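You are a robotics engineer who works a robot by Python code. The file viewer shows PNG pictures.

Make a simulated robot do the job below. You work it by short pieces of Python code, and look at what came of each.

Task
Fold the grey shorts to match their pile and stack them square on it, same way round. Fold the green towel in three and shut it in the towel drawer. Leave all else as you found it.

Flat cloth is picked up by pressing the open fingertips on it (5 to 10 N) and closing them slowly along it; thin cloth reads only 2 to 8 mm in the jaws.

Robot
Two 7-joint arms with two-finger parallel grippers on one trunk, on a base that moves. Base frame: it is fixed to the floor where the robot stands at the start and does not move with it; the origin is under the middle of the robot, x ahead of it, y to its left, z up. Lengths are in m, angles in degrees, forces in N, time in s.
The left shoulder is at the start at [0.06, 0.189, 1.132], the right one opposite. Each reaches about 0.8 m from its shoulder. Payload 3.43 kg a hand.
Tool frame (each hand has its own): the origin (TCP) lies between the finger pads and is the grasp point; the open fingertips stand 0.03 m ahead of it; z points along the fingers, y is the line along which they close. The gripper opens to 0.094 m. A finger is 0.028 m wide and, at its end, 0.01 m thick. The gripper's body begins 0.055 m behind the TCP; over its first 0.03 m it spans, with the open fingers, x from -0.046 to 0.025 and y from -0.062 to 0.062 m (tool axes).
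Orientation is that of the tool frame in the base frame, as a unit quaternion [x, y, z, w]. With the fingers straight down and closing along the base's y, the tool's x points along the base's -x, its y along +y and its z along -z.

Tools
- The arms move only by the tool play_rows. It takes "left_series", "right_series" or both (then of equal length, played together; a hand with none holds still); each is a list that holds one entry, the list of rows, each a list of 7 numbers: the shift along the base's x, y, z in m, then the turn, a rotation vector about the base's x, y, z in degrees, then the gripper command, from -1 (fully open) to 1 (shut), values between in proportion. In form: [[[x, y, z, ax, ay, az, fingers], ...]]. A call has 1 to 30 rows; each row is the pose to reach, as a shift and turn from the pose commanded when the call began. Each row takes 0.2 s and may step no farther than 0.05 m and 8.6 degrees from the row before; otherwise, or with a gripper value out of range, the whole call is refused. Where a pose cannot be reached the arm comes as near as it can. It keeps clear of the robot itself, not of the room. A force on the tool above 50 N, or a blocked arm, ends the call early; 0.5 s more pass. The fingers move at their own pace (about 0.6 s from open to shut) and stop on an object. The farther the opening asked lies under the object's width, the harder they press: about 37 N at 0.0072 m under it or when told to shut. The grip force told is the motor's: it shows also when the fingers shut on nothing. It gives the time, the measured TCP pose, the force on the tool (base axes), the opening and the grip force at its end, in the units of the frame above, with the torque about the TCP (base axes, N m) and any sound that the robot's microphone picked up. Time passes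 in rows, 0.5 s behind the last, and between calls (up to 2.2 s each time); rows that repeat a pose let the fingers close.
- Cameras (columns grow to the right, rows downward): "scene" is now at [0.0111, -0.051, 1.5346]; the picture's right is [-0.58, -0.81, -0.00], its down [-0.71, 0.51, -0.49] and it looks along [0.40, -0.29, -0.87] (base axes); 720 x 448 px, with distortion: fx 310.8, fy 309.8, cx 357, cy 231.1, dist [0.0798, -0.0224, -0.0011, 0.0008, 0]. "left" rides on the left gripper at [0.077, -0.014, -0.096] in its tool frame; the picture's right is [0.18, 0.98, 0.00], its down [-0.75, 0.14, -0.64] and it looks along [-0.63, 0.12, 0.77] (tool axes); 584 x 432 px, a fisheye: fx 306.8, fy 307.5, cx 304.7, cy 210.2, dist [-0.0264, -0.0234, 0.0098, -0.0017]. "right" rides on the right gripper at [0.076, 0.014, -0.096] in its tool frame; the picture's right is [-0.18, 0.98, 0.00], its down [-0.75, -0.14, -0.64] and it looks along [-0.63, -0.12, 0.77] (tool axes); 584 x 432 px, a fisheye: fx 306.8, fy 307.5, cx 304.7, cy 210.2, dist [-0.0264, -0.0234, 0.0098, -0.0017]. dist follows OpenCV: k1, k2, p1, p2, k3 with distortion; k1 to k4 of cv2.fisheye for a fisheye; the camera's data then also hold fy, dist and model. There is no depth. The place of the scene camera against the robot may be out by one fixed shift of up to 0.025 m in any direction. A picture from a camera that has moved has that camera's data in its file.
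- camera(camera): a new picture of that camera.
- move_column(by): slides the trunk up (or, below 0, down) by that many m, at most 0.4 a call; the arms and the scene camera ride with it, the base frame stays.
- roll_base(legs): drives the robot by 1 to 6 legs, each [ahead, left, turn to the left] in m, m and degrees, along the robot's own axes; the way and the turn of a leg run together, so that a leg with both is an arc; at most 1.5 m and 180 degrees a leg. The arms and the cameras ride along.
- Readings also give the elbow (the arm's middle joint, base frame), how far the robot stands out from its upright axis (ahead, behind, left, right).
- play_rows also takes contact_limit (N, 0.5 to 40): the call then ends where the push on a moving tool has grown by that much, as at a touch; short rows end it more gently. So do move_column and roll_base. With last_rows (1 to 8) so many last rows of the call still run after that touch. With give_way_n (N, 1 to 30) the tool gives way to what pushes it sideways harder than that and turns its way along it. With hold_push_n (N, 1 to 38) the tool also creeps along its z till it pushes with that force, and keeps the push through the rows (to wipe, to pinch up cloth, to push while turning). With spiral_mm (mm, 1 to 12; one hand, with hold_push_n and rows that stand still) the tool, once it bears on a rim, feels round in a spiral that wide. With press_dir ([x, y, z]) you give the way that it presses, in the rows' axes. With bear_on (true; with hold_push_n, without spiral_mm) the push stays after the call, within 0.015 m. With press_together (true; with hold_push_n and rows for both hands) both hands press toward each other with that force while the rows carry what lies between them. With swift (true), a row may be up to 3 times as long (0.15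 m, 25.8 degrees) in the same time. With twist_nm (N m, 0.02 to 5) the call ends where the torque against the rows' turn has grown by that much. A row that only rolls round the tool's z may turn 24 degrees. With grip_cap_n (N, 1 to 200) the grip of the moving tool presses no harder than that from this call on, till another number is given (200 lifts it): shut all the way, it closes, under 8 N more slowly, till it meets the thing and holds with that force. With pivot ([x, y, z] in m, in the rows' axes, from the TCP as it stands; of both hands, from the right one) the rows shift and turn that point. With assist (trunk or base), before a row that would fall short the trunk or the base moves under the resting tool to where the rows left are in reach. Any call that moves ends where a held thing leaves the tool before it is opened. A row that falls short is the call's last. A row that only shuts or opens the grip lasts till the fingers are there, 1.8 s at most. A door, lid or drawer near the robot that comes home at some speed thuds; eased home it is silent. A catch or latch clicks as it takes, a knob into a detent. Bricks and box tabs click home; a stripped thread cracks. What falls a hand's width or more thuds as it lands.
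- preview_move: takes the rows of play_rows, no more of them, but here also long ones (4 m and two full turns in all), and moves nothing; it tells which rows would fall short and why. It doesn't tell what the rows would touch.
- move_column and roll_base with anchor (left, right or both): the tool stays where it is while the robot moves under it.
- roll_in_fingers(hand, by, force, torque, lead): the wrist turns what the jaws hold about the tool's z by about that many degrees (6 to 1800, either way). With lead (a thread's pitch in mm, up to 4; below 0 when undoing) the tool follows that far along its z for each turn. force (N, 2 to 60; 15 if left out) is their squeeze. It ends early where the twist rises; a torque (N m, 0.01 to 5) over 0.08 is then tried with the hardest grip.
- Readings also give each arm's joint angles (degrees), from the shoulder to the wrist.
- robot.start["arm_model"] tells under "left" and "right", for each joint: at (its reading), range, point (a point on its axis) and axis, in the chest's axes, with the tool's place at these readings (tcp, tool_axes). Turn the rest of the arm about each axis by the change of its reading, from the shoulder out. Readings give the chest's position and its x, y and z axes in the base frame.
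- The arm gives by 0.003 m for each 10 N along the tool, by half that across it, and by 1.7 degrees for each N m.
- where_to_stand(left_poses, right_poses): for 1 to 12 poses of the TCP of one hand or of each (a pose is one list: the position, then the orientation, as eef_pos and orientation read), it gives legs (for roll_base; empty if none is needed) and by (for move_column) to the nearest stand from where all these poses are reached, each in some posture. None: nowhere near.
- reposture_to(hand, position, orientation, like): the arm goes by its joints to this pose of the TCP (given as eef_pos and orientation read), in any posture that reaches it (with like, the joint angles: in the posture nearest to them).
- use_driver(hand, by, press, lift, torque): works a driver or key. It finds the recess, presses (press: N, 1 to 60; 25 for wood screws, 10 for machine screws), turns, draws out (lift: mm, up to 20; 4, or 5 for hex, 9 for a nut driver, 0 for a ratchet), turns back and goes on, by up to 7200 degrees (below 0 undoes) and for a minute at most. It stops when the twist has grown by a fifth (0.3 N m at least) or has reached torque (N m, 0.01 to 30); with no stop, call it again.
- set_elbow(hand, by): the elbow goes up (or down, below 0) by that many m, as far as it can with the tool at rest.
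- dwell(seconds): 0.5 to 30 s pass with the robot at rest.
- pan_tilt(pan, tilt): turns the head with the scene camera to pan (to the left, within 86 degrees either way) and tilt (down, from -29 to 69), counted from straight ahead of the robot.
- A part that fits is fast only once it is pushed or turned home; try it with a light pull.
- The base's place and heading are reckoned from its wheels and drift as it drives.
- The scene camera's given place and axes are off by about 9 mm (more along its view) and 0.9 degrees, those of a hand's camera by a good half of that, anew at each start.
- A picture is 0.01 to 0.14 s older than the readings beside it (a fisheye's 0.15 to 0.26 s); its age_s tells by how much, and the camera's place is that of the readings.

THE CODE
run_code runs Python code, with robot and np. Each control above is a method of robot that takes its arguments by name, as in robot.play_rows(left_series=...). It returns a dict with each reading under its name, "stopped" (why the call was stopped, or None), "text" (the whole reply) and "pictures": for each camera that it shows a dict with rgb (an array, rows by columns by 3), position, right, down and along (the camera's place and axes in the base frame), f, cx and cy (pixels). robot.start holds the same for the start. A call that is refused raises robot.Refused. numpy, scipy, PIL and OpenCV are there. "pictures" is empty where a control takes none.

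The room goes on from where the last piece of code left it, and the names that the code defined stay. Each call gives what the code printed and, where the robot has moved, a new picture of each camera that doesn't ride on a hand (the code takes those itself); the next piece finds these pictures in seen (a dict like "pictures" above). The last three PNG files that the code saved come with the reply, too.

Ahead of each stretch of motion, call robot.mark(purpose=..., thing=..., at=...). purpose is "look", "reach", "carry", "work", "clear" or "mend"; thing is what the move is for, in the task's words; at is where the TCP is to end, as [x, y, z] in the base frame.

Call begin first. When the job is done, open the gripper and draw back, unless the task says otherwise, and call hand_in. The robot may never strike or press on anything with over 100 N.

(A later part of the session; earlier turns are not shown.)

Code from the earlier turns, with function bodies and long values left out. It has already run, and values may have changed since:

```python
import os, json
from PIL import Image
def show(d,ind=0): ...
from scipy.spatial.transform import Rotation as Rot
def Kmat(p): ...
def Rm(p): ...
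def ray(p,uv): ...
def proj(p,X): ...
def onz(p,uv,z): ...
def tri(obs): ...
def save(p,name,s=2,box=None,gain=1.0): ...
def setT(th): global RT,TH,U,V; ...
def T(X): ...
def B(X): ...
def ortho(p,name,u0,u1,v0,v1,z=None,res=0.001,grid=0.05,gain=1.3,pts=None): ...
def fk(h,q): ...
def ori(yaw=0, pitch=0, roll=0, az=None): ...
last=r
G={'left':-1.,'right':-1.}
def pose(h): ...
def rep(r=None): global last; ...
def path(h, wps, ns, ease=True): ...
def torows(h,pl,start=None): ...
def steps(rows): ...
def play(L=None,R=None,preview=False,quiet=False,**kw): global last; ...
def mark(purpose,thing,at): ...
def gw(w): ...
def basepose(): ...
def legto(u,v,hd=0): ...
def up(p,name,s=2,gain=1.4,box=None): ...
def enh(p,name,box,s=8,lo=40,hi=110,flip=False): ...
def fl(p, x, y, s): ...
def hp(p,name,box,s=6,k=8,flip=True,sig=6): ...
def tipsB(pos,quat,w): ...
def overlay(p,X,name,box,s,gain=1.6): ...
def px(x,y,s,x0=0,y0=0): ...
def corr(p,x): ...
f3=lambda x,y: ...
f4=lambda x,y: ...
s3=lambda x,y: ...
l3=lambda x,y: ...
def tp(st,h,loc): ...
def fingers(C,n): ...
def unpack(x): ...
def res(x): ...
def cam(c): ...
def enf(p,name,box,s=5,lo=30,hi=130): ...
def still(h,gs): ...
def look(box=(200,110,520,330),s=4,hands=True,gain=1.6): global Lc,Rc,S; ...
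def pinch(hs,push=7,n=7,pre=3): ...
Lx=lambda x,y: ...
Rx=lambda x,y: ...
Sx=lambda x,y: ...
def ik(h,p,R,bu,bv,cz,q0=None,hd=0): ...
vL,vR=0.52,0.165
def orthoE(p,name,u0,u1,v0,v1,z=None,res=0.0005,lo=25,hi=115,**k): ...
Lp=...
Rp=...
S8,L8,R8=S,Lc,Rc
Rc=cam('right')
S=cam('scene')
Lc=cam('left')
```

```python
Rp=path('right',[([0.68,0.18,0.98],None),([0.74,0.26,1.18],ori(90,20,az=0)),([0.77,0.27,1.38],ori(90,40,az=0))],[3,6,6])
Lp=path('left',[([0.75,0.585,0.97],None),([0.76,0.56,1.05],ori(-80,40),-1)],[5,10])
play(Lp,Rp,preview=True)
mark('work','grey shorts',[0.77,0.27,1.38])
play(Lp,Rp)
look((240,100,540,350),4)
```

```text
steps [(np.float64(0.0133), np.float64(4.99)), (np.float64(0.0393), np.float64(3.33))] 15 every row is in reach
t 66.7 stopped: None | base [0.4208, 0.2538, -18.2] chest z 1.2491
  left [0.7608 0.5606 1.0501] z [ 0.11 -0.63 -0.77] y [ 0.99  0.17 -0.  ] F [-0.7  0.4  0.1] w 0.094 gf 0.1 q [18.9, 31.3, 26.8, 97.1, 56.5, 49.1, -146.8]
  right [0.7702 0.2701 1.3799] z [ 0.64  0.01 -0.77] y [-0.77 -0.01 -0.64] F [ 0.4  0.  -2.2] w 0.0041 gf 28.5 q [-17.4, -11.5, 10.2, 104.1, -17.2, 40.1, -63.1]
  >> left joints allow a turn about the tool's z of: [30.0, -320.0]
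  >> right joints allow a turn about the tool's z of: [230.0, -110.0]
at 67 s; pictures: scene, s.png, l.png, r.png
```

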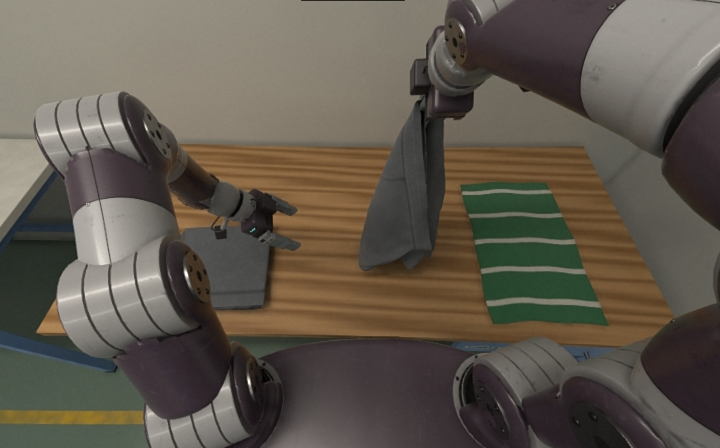

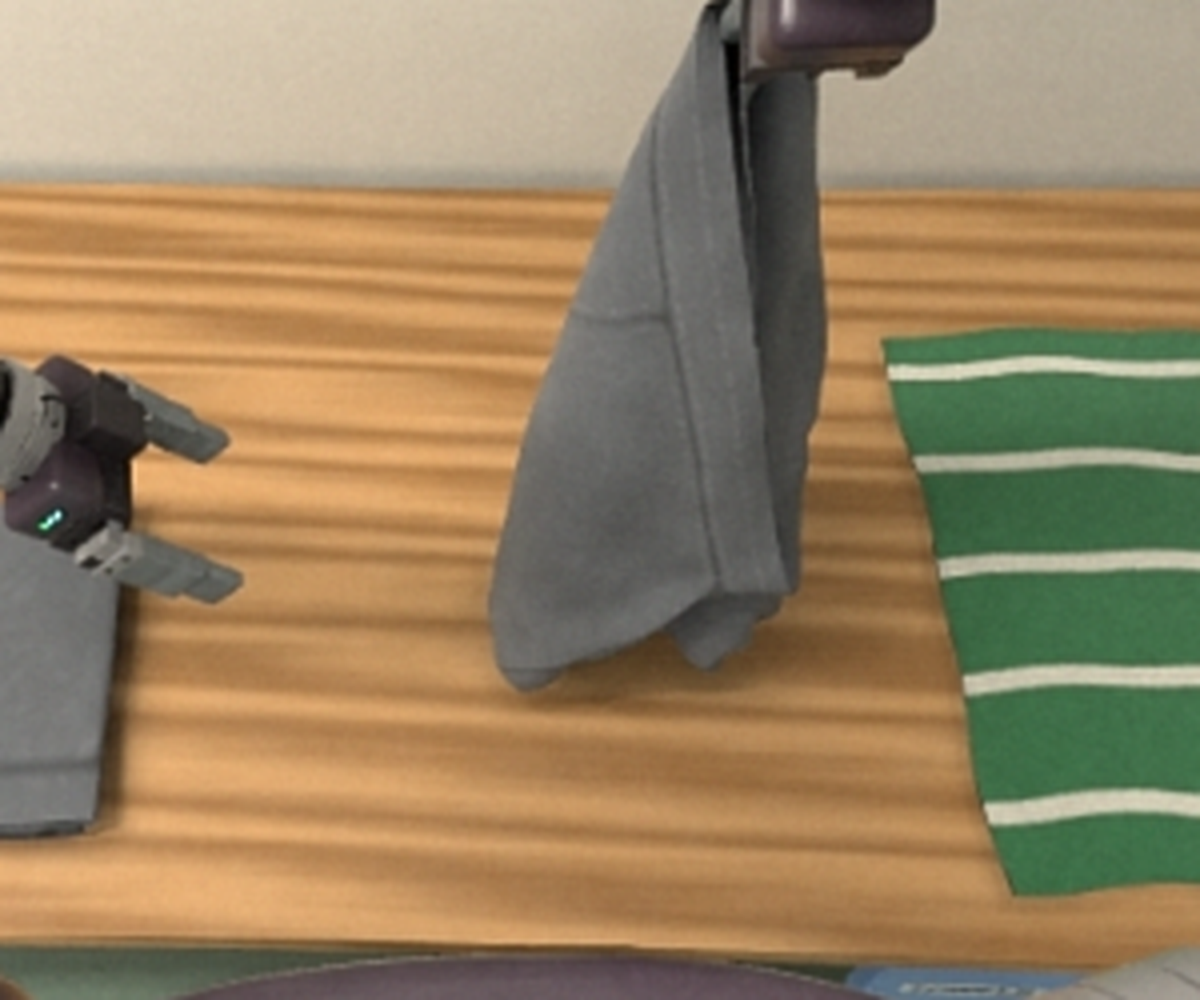

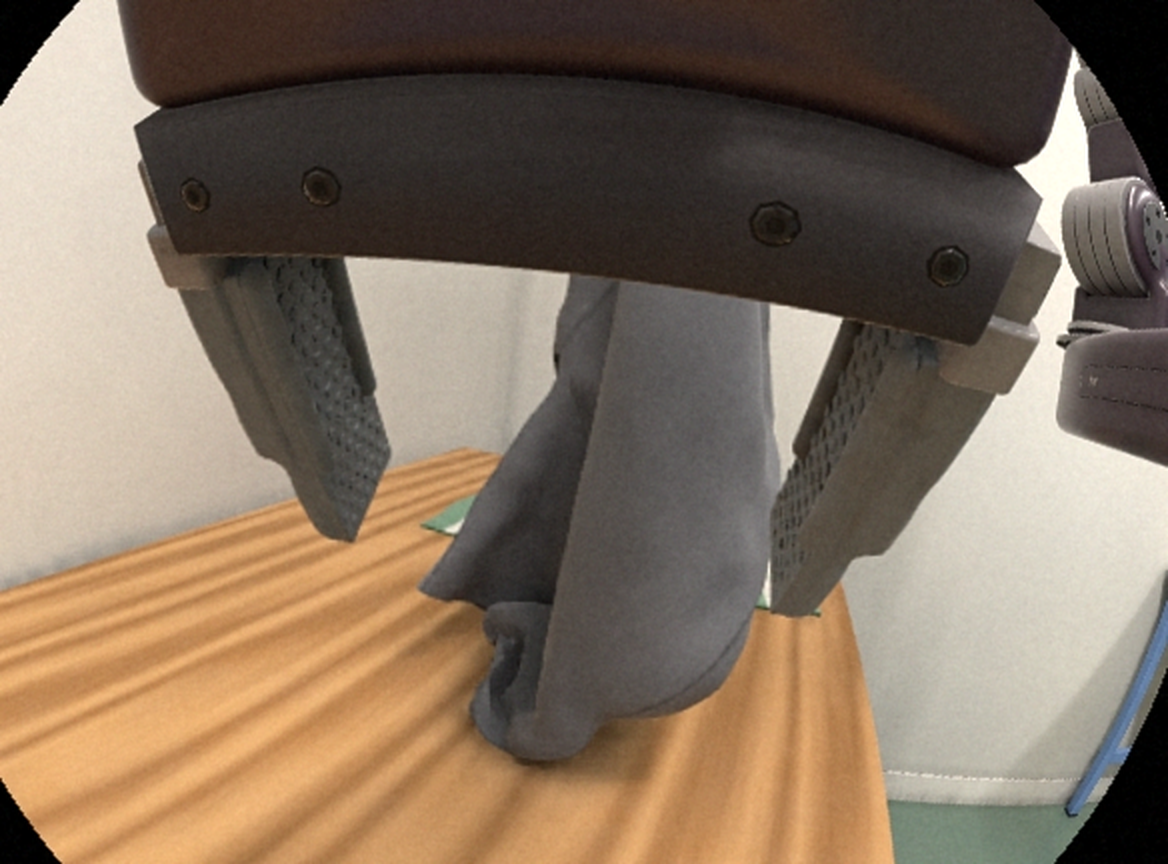

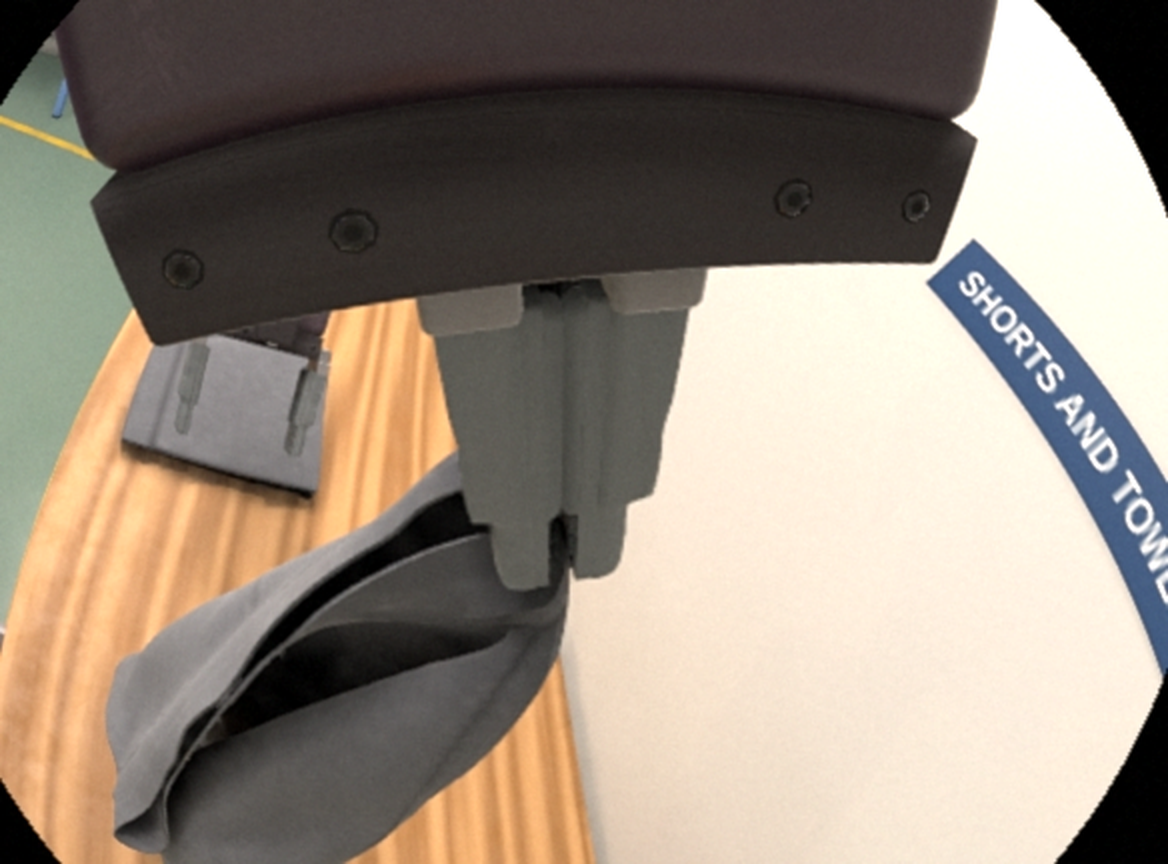

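```python
S9,L9,R9=S,Lc,Rc
enh(S,'a.png',(350,150,460,285),8,25,115)
enf(Rc,'b.png',(40,220,290,432),5,20,120)
```

```text
at 67 s; pictures: a.png, b.png
```

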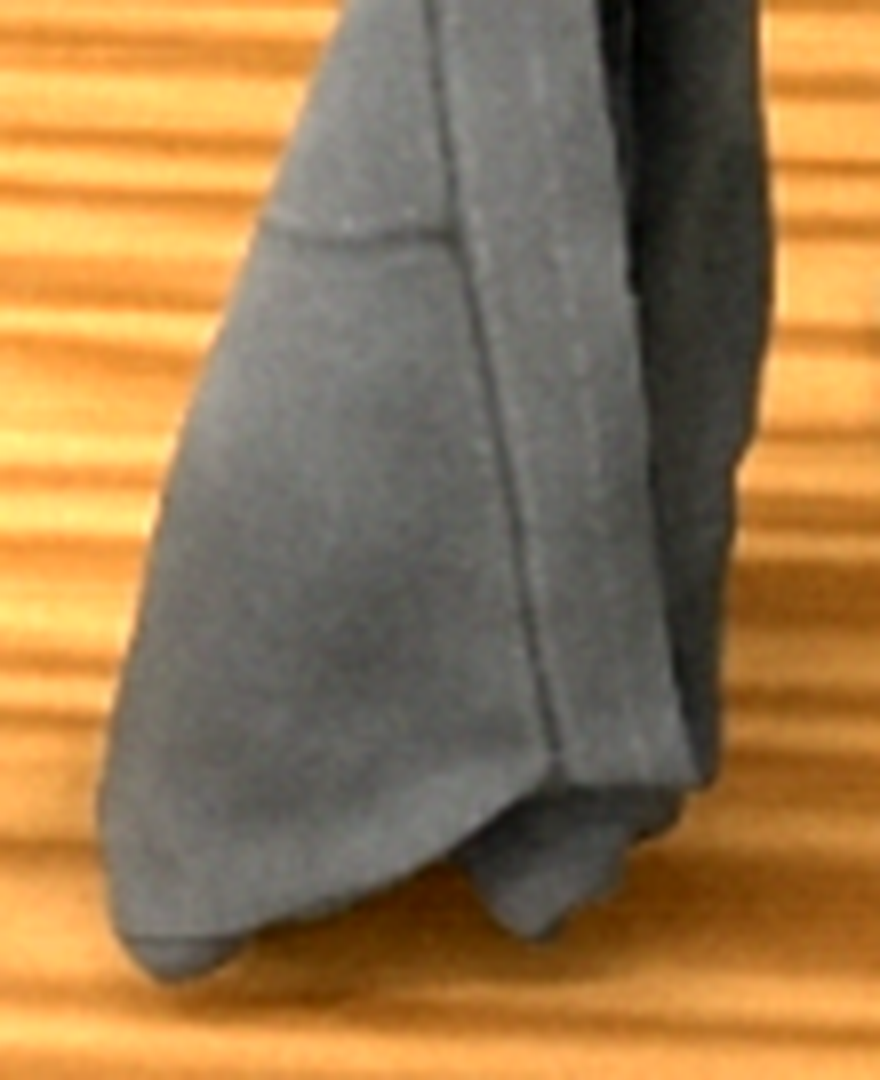

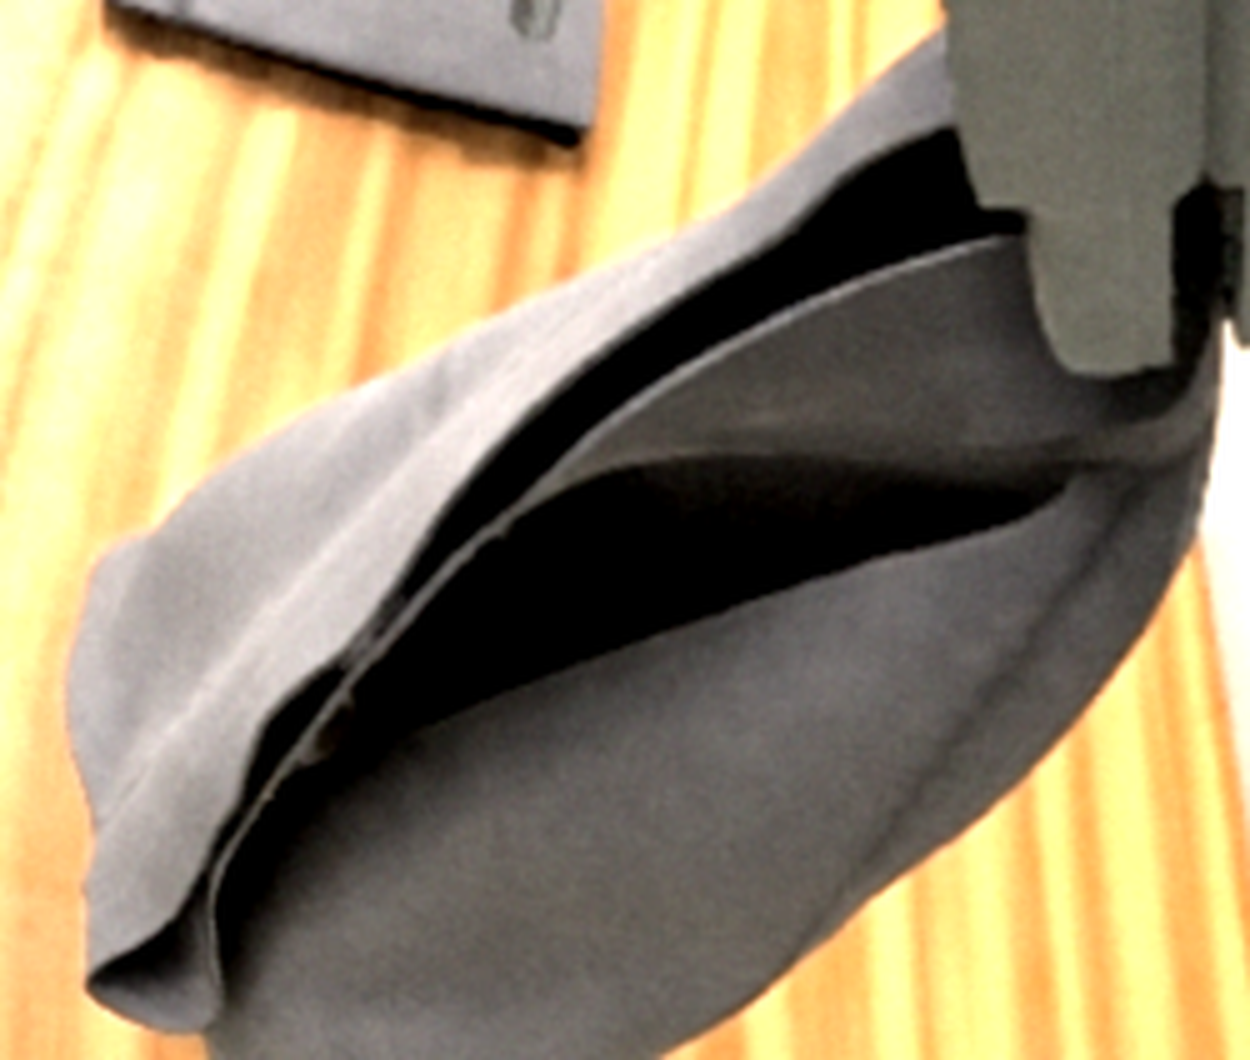

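```python
Rx=lambda x,y:fl(R9,40*5+x,220*5+y,5);Sx=lambda x,y:px(x,y,8,350,150)
for nm,o in [('corner top edge',[(R9,Rx(88,988)),(S9,Sx(697,785))]),('loop back',[(R9,Rx(212,1025)),(S9,Sx(715,770))]),('band line',[(R9,Rx(92,845)),(S9,Sx(555,770))]),('centre',[(R9,Rx(470,405)),(S9,Sx(457,240))]),
  ('hip',[(R9,Rx(95,565)),(S9,Sx(115,930))]),('hipL',[(L9,fl(L9,715,690,2)),(S9,Sx(115,930))])]:
    X,e=tri(o);print(nm,T(X),e)
print(T(S9['position']),T(R9['position']),T(L9['position']))
X=tri([(R9,Rx(88,988)),(S9,Sx(697,785))])[0]
q=proj(L9,X)[0];print('in left flipped x2',(583-q[0])*2,(431-q[1])*2)
```

```text
corner top edge [0.7007 0.2046 1.036 ] [0.0033, 0.0033]
loop back [0.7315 0.1951 1.0002] [0.0122, 0.0122]
band line [0.7035 0.2443 1.0398] [0.0013, 0.0013]
centre [0.7499 0.2957 1.2285] [0.0085, 0.0085]
hip [0.7053 0.3641 0.9211] [0.0086, 0.0086]
hipL [0.7163 0.3725 0.897 ] [0.0062, 0.0062]
[0.3408 0.3855 1.6763] [0.7    0.1964 1.4427] [0.7303 0.6712 1.0737]
in left flipped x2 777.0427701870962 408.32198765612884
at 67 s; pictures: none, as the robot has not moved
```

```python
Rp=path('right',[([0.88,0.32,1.41],ori(0,45))],[15])
Lp=path('left',[([0.73,0.53,1.06],ori(-40,62)),([0.71,0.43,1.07],ori(-5,85))],[8,7])
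play(Lp,Rp,preview=True)
print(ik('left',[0.71,0.43,1.07],ori(-5,85),0.318,0.375,1.25),ik('left',[0.85,0.40,1.07],ori(-5,85),0.318,0.375,1.25))
```

```text
steps [(np.float64(0.0191), np.float64(5.95)), (np.float64(0.0083), np.float64(6.03))] 15 left hand would fall short: row 9, 10, 11, 12, 13, 14, 15 (row 9: joint 2, 3, 6 at its end (1 is at the shoulder); short by 0.008 m and 6.0 degrees; the last pose is in reach with the trunk moved by -0.1 m; with assist the robot looks for a place from which the rows are in reach)
(array([ -10.0241,  -15.    ,   85.0148,   98.6171,  161.    ,   52.    ,
       -169.    ]), np.float64(98.50820330749444)) (array([ -10.883 ,    5.0533,   92.    ,   57.8029,  161.    ,   52.    ,
       -168.3122]), np.float64(71.85984681111486))
at 69 s; pictures: scene
```

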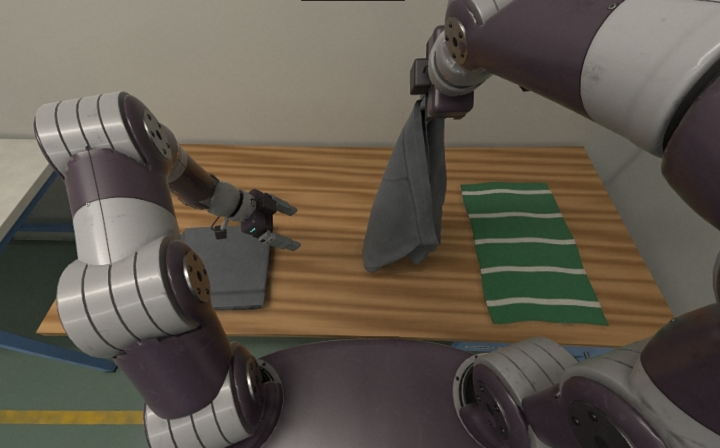

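```python
def chest():
    return T(last['chest position']),basepose()[1]
def fkT(h,q):
    c,hd=chest();Rz=Rot.from_euler('z',hd,degrees=True);p,R,P=fk(h,q)
    return c+Rz.apply(p),Rz*Rot.from_matrix(R),c+Rz.apply(P)
def ikT(h,p,R,q0=None,cz=None):
    c,hd=chest();return ik(h,p,R,c[0],c[1],c[2] if cz is None else cz,q0,hd)
def jpath(h,p,R,n,q0=None,g=None):
    qa=np.array(last[h+'_joint angles']);qb,e=ikT(h,p,R,q0)
    pa,Ra=pose(h);fa=fkT(h,qa);dp=pa-fa[0];dR=Ra*fa[1].inv()
    g=G[h] if g is None else g;o=[]
    for s in np.arange(1,n+1)/n:
        f=fkT(h,qa+(qb-qa)*s);o.append((f[0]+dp*(1-s),Rot.from_rotvec(dR.as_rotvec()*(1-s))*f[1],G[h]+(g-G[h])*s))
    print('jpath',h,qb.round(0),round(e,1));return o
Lp=jpath('left',[0.72,0.44,1.07],ori(-12,80),15,[-30,30,40,120,0,-90,0])
print(np.array([x[0] for x in Lp])[::2])
play(Lp,Rp,preview=True)
print(ikT('left',[0.85,0.40,1.07],ori(-12,80),[-30,30,40,120,0,-90,0]))
```

```text
jpath left [ -30.   33.   50.  121.   18. -103.    8.] 0.0
[[0.7507 0.5622 1.019 ]
 [0.7345 0.5733 0.9733]
 [0.7291 0.5861 0.9502]
 [0.7352 0.5896 0.9478]
 [0.7469 0.5756 0.9624]
 [0.7544 0.5418 0.9898]
 [0.7475 0.4931 1.0265]
 [0.72   0.44   1.07  ]]
steps [(np.float64(0.0383), np.float64(12.95)), (np.float64(0.0083), np.float64(6.03))] 15 every row is in reach
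(array([-24.6154,  41.3151,  33.911 , 104.8289,  12.2143, -79.9662,
        -0.0355]), np.float64(8.776665594535097e-05))
at 71 s; pictures: scene
```

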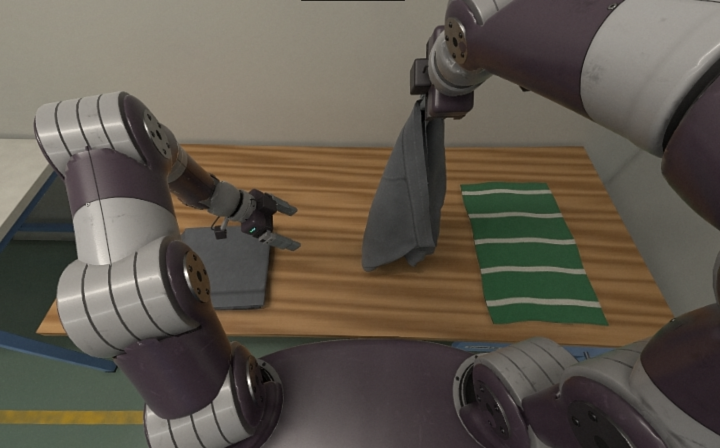

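```python
Lp=jpath('left',[0.73,0.45,1.07],ori(-12,80),24,[-30,30,40,120,0,-90,0])
Rp=path('right',[([0.88,0.32,1.41],ori(0,45)),(None,None)],[18,6])
play(Lp,Rp,preview=True)
mark('reach','grey shorts',[0.73,0.45,1.07])
play(Lp,Rp)
look((240,60,540,340),3.6)
```

```text
jpath left [ -26.   34.   49.  121.   14. -103.    6.] 0.0
steps [(np.float64(0.0239), np.float64(8.21)), (np.float64(0.0119), np.float64(5.02))] 24 every row is in reach
t 76.9 stopped: None | base [0.4208, 0.2538, -18.2] chest z 1.2495
  left [0.7287 0.4496 1.0693] z [ 0.97 -0.2  -0.17] y [0.2  0.98 0.  ] F [-0.7  0.7  0.2] w 0.094 gf 0.1 q [-26.0, 3.8, 84.7, 99.0, 13.8, -87.5, 1.6]
  right [0.8802 0.32   1.41  ] z [ 0.7  -0.01 -0.71] y [ 0.01  1.   -0.  ] F [ 0.6  0.1 -2.2] w 0.0039 gf 28.2 q [-20.4, 9.7, 7.6, 78.1, -21.5, 44.0, 31.1]
  >> left joints allow a turn about the tool's z of: [170.0, -170.0]
  >> right joints allow a turn about the tool's z of: [140.0, -200.0]
at 77 s; pictures: scene, s.png, l.png, r.png
```

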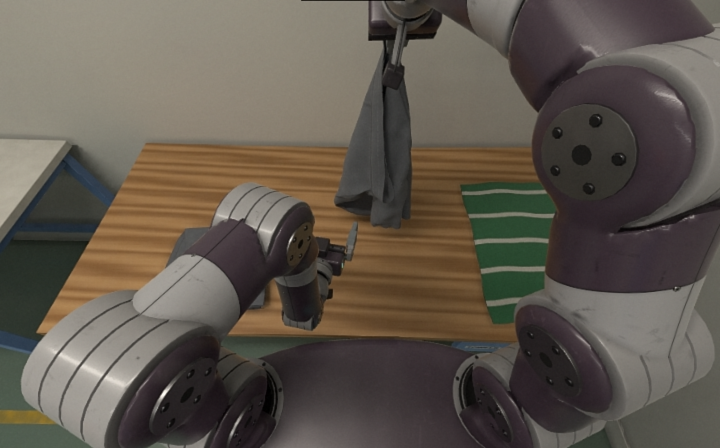

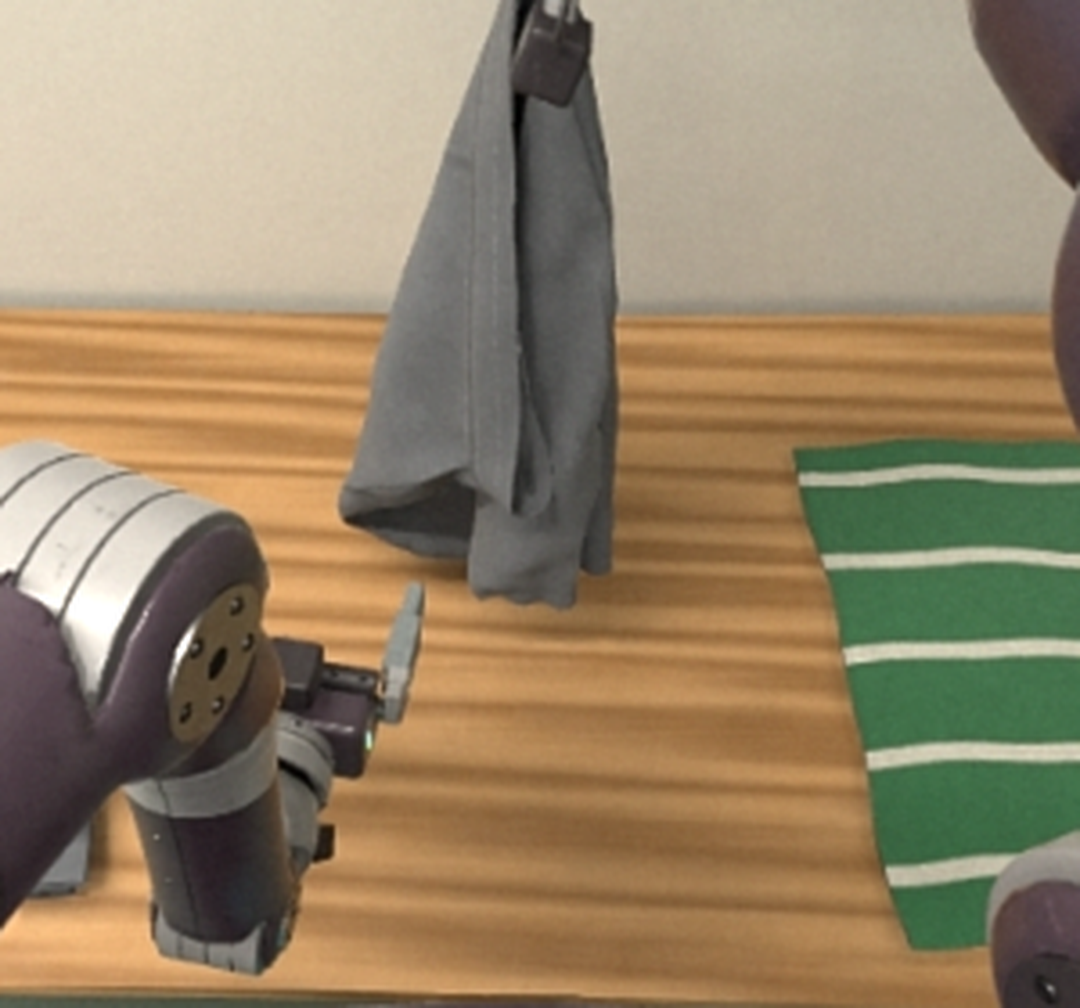

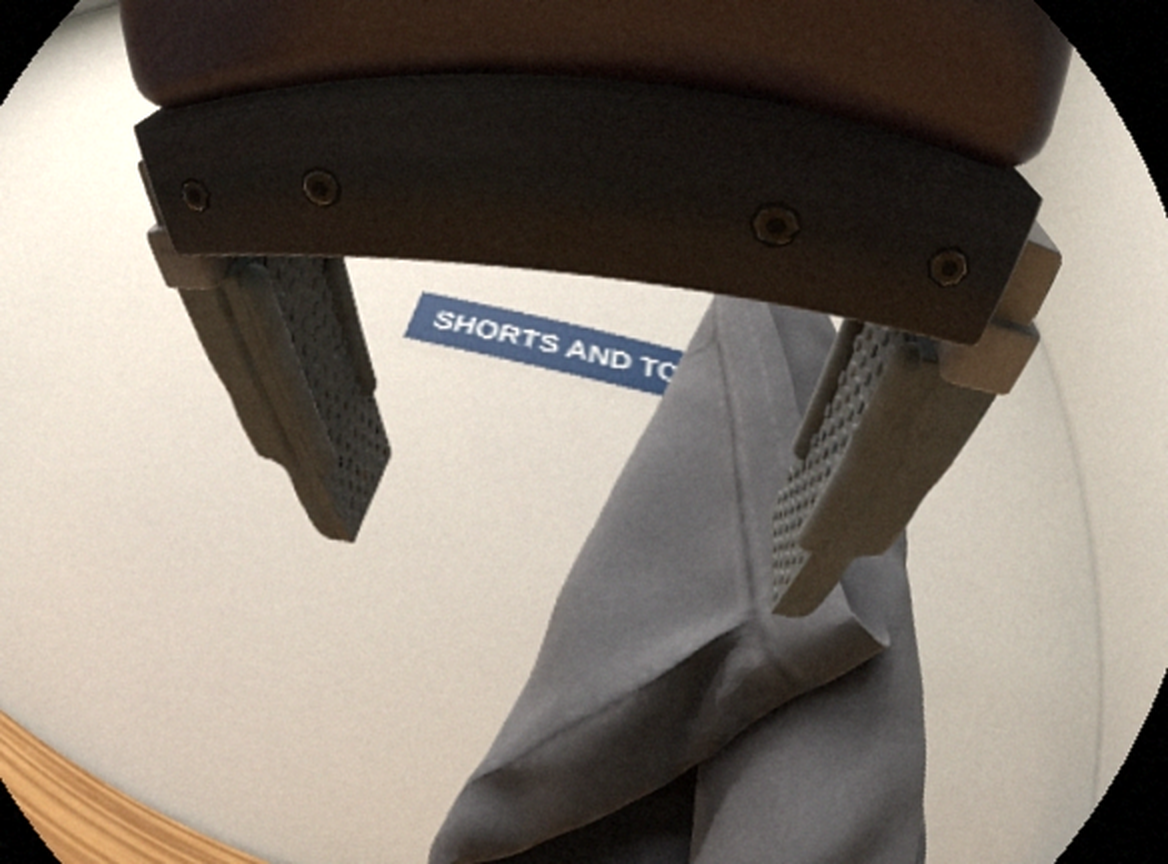

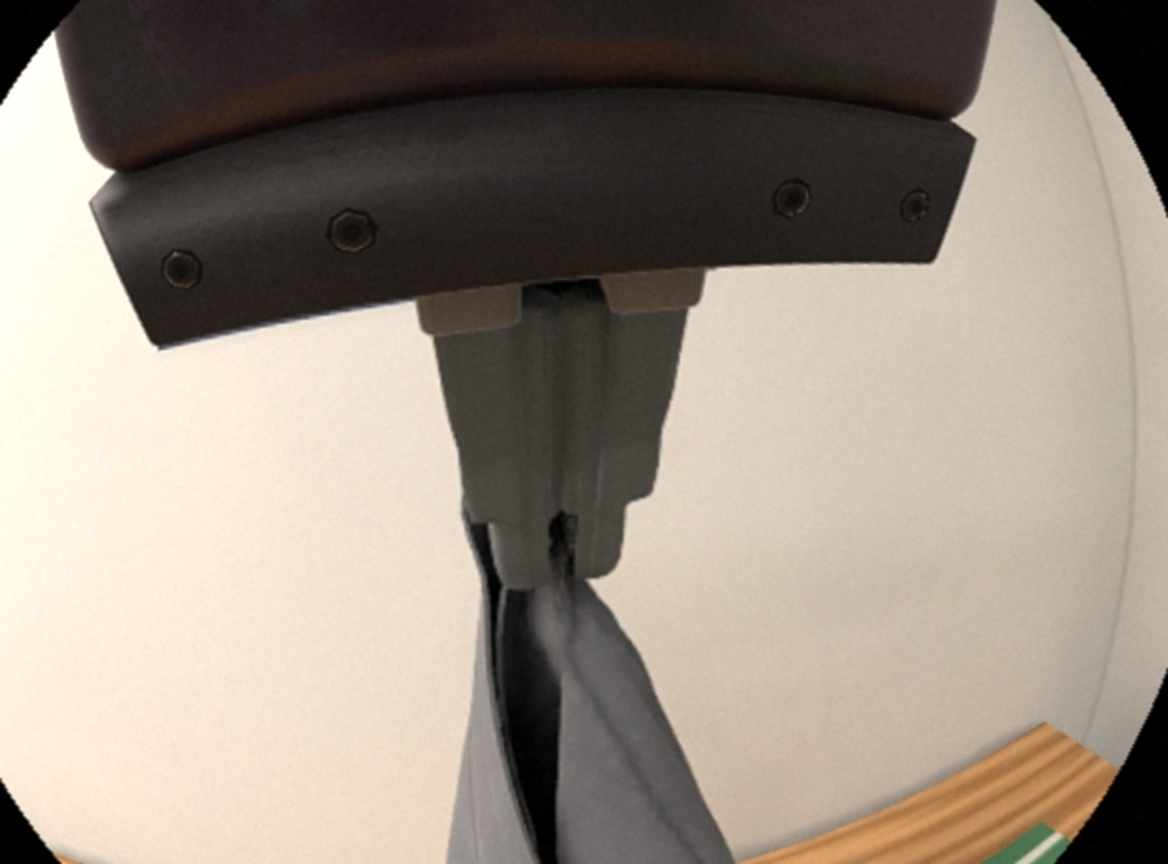

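```python
S=cam('scene');Lc=cam('left');S10,L10=S,Lc
enh(S,'a.png',(325,120,425,235),9,25,115)
enf(Lc,'b.png',(300,230,490,410),6,30,130)
```

```text
at 78 s; pictures: a.png, b.png
```

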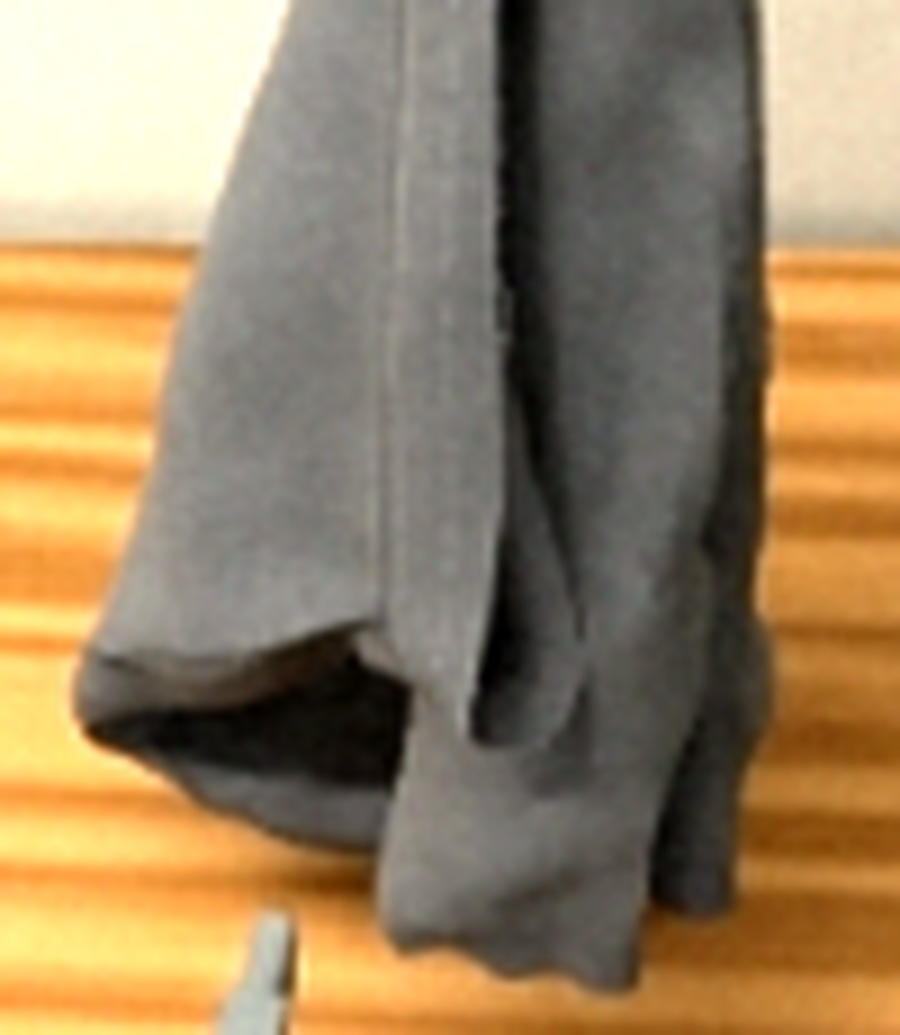

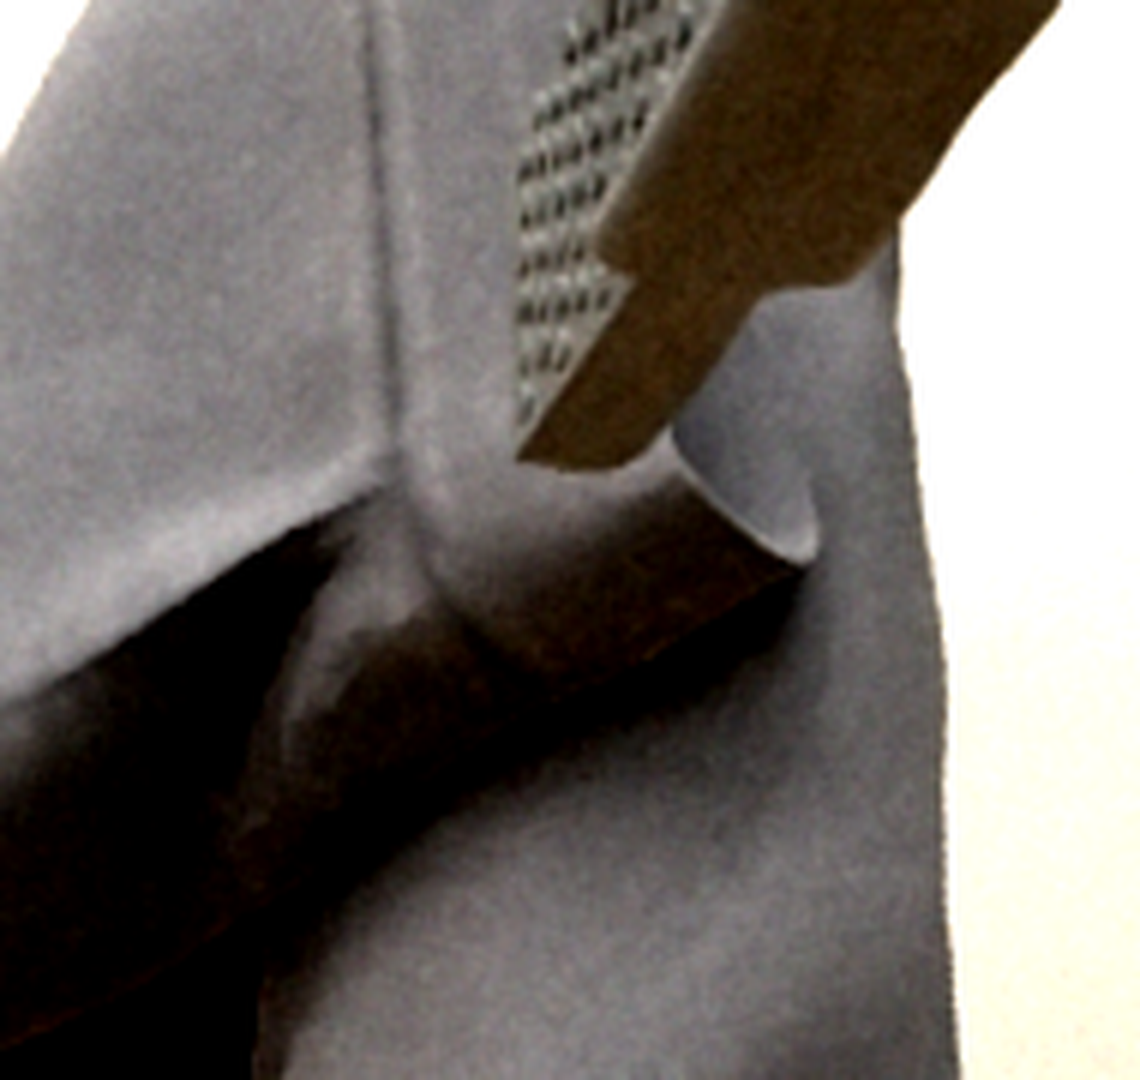

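```python
Lx=lambda x,y:fl(L10,300*6+x,230*6+y,6);Sx=lambda x,y:px(x,y,9,325,120)
for nm,o in [('top edge left',[(L10,Lx(672,450)),(S10,Sx(470,728))]),('top edge right',[(L10,Lx(815,545)),(S10,Sx(570,705))]),('band line seam',[(L10,Lx(400,455)),(S10,Sx(383,622))])]:
    X,e=tri(o);print(nm,T(X),e)
print(pose('right')[0])
```

```text
top edge left [0.8112 0.3386 1.0773] [0.0006, 0.0006]
top edge right [0.8218 0.309  1.0715] [0.0011, 0.0011]
band line seam [0.8451 0.3608 1.0815] [0.0002, 0.0002]
[0.8802 0.32   1.41  ]
at 78 s; pictures: none, as the robot has not moved
```

```python
Lp=path('left',[([0.745,0.345,1.08],ori(6,83)),([0.785,0.325,1.08],ori(10,85)),([0.822,0.331,1.079],None)],[5,2,3])
play(L=Lp,preview=True)
mark('reach','grey shorts',[0.822,0.331,1.079])
play(L=Lp)
look((280,90,480,290),4.5)
```

```text
steps [(np.float64(0.0274), np.float64(3.58))] 10 every row is in reach
t 81.0 stopped: None | base [0.4208, 0.2538, -18.2] chest z 1.2494
  left [0.8217 0.3304 1.0793] z [ 0.98  0.17 -0.09] y [-0.17  0.99 -0.  ] F [-0.5  0.3  0.5] w 0.094 gf 0.1 q [-48.2, 30.5, 63.4, 66.4, 60.7, -74.7, -16.9]
  right [0.8802 0.3191 1.4097] z [ 0.7  -0.01 -0.71] y [ 0.01  1.   -0.  ] F [ 0.6  0.1 -2.3] w 0.0039 gf 28.4 q [-20.5, 9.6, 7.6, 78.3, -21.5, 43.9, 31.2]
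  >> left joints allow a turn about the tool's z of: [160.0, -200.0]
at 81 s; pictures: scene, s.png, l.png, r.png
```

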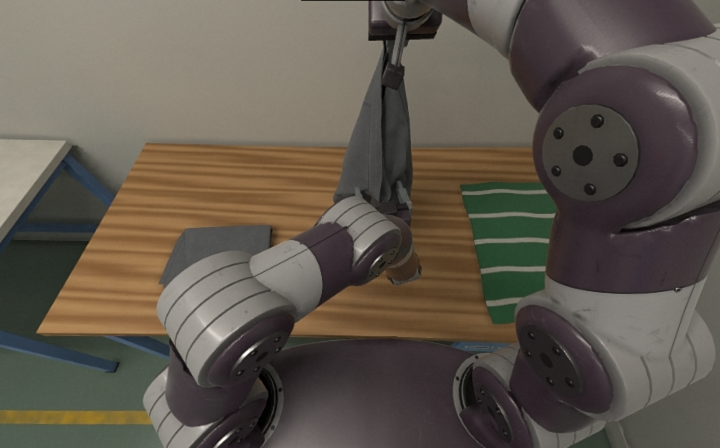

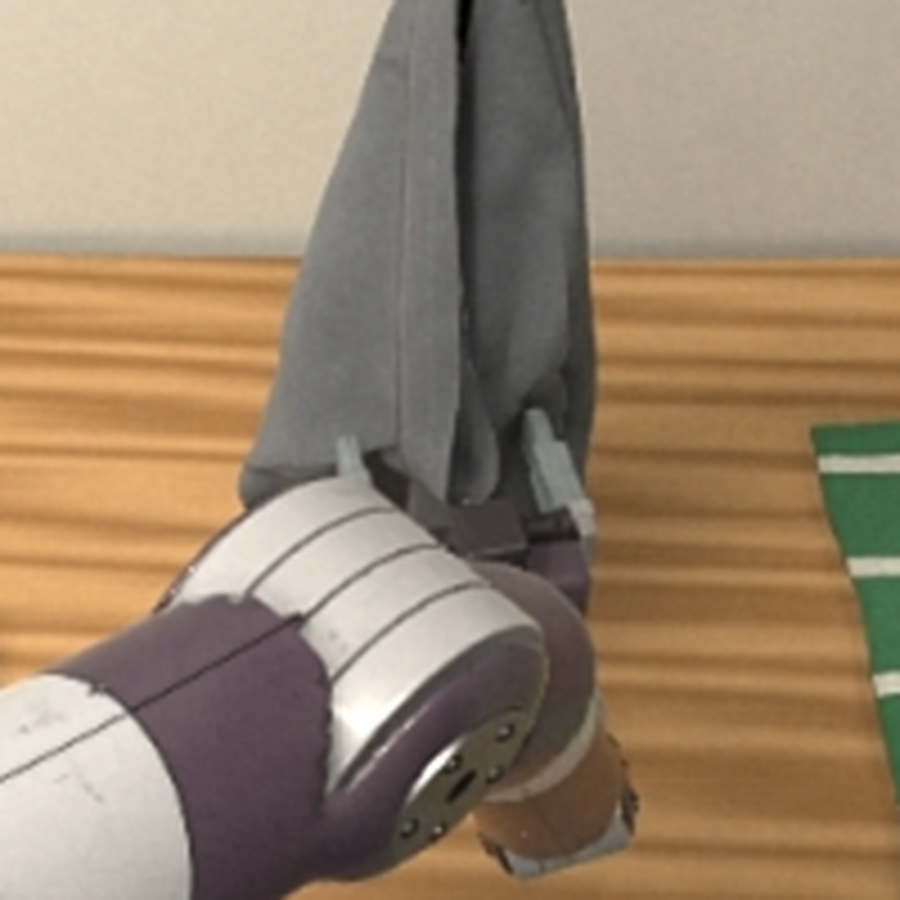

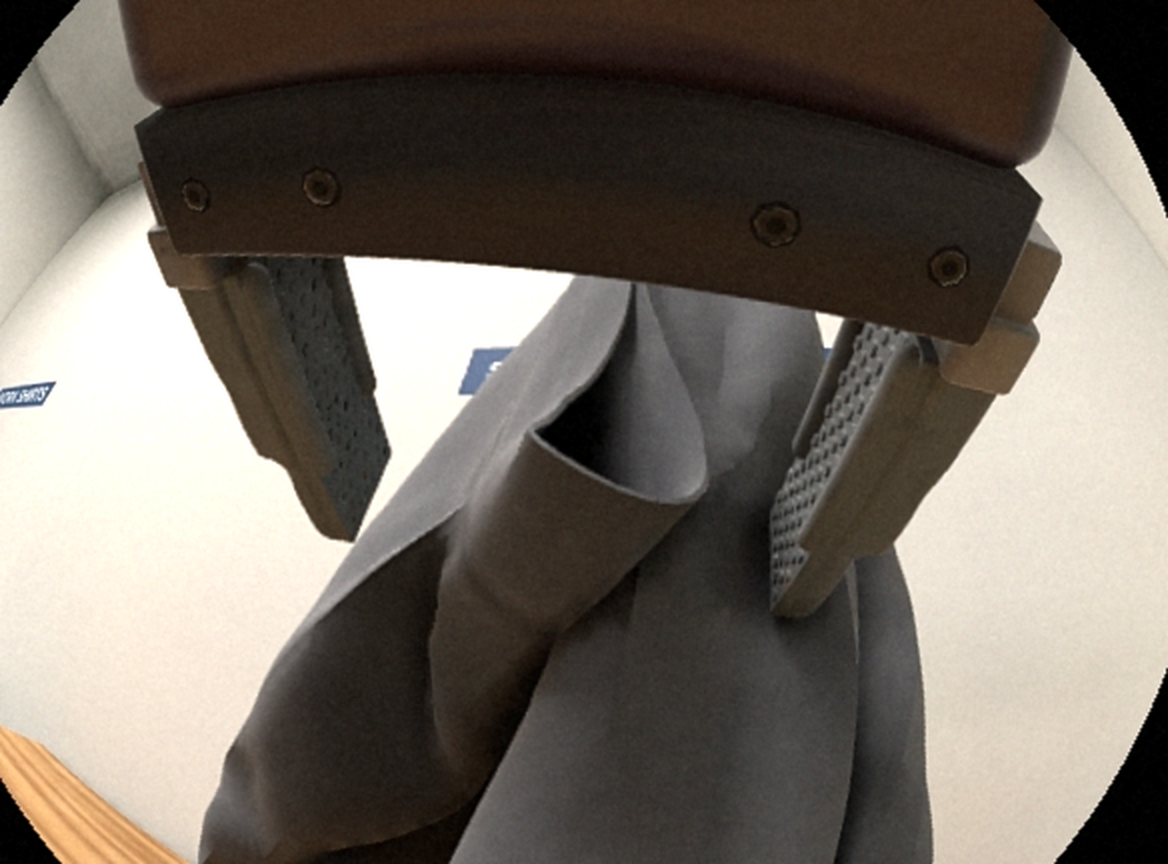

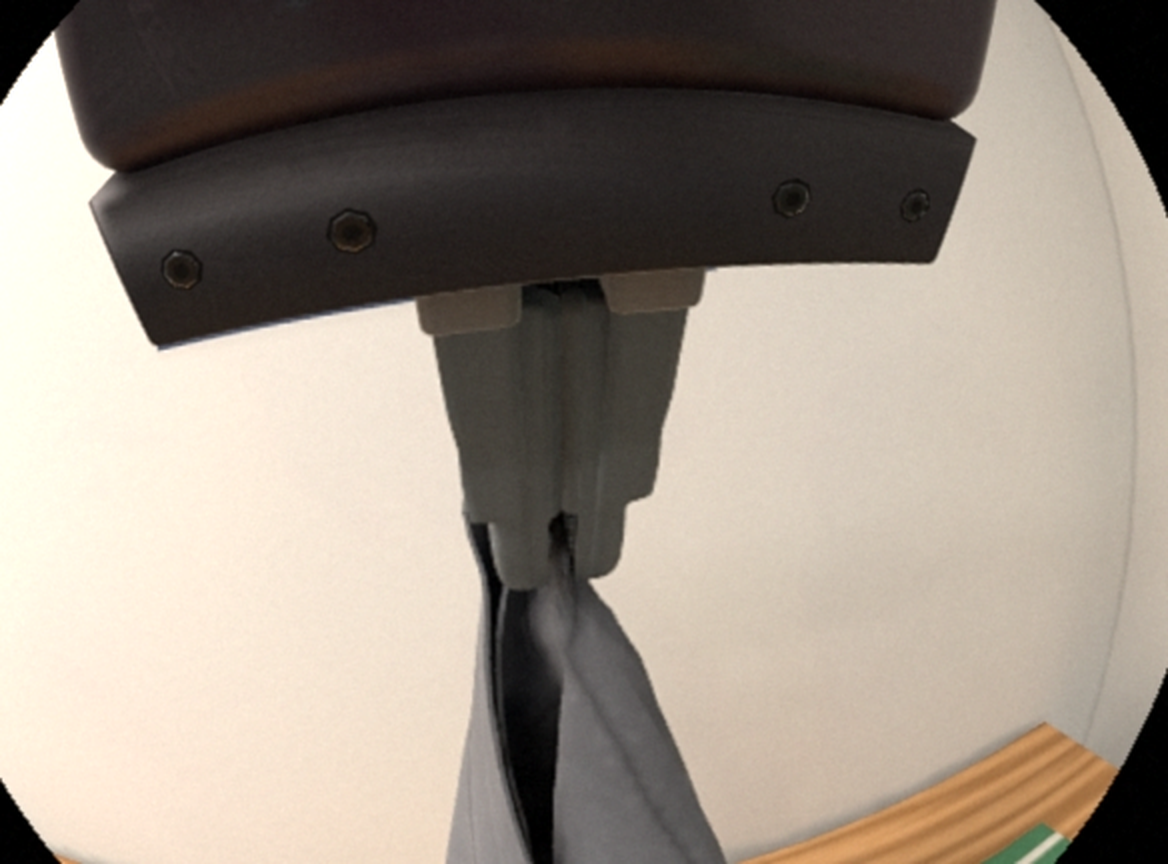

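```python
mark('work','grey shorts',[0.812,0.329,1.079])
play(L=path('left',[([0.811,0.329,1.079],None,-0.7),(None,None,1),(None,None,1)],[2,5,1]))
look((280,90,480,290),4.5)
```

```text
t 89.8 stopped: None | base [0.4208, 0.2538, -18.2] chest z 1.2494
  left [0.8116 0.3297 1.0786] z [ 0.98  0.17 -0.09] y [-0.17  0.99 -0.  ] F [-0.7  0.3  1.1] w 0.006 gf 6.5 q [-49.6, 29.7, 64.2, 67.6, 61.6, -75.8, -16.2]
  right [0.8806 0.3191 1.4094] z [ 0.7  -0.01 -0.71] y [ 0.01  1.   -0.  ] F [ 0.6  0.2 -2.4] w 0.0039 gf 28.1 q [-20.5, 9.6, 7.6, 78.2, -21.5, 43.9, 31.2]
  >> left joints allow a turn about the tool's z of: [160.0, -200.0]
at 90 s; pictures: scene, s.png, l.png, r.png
```

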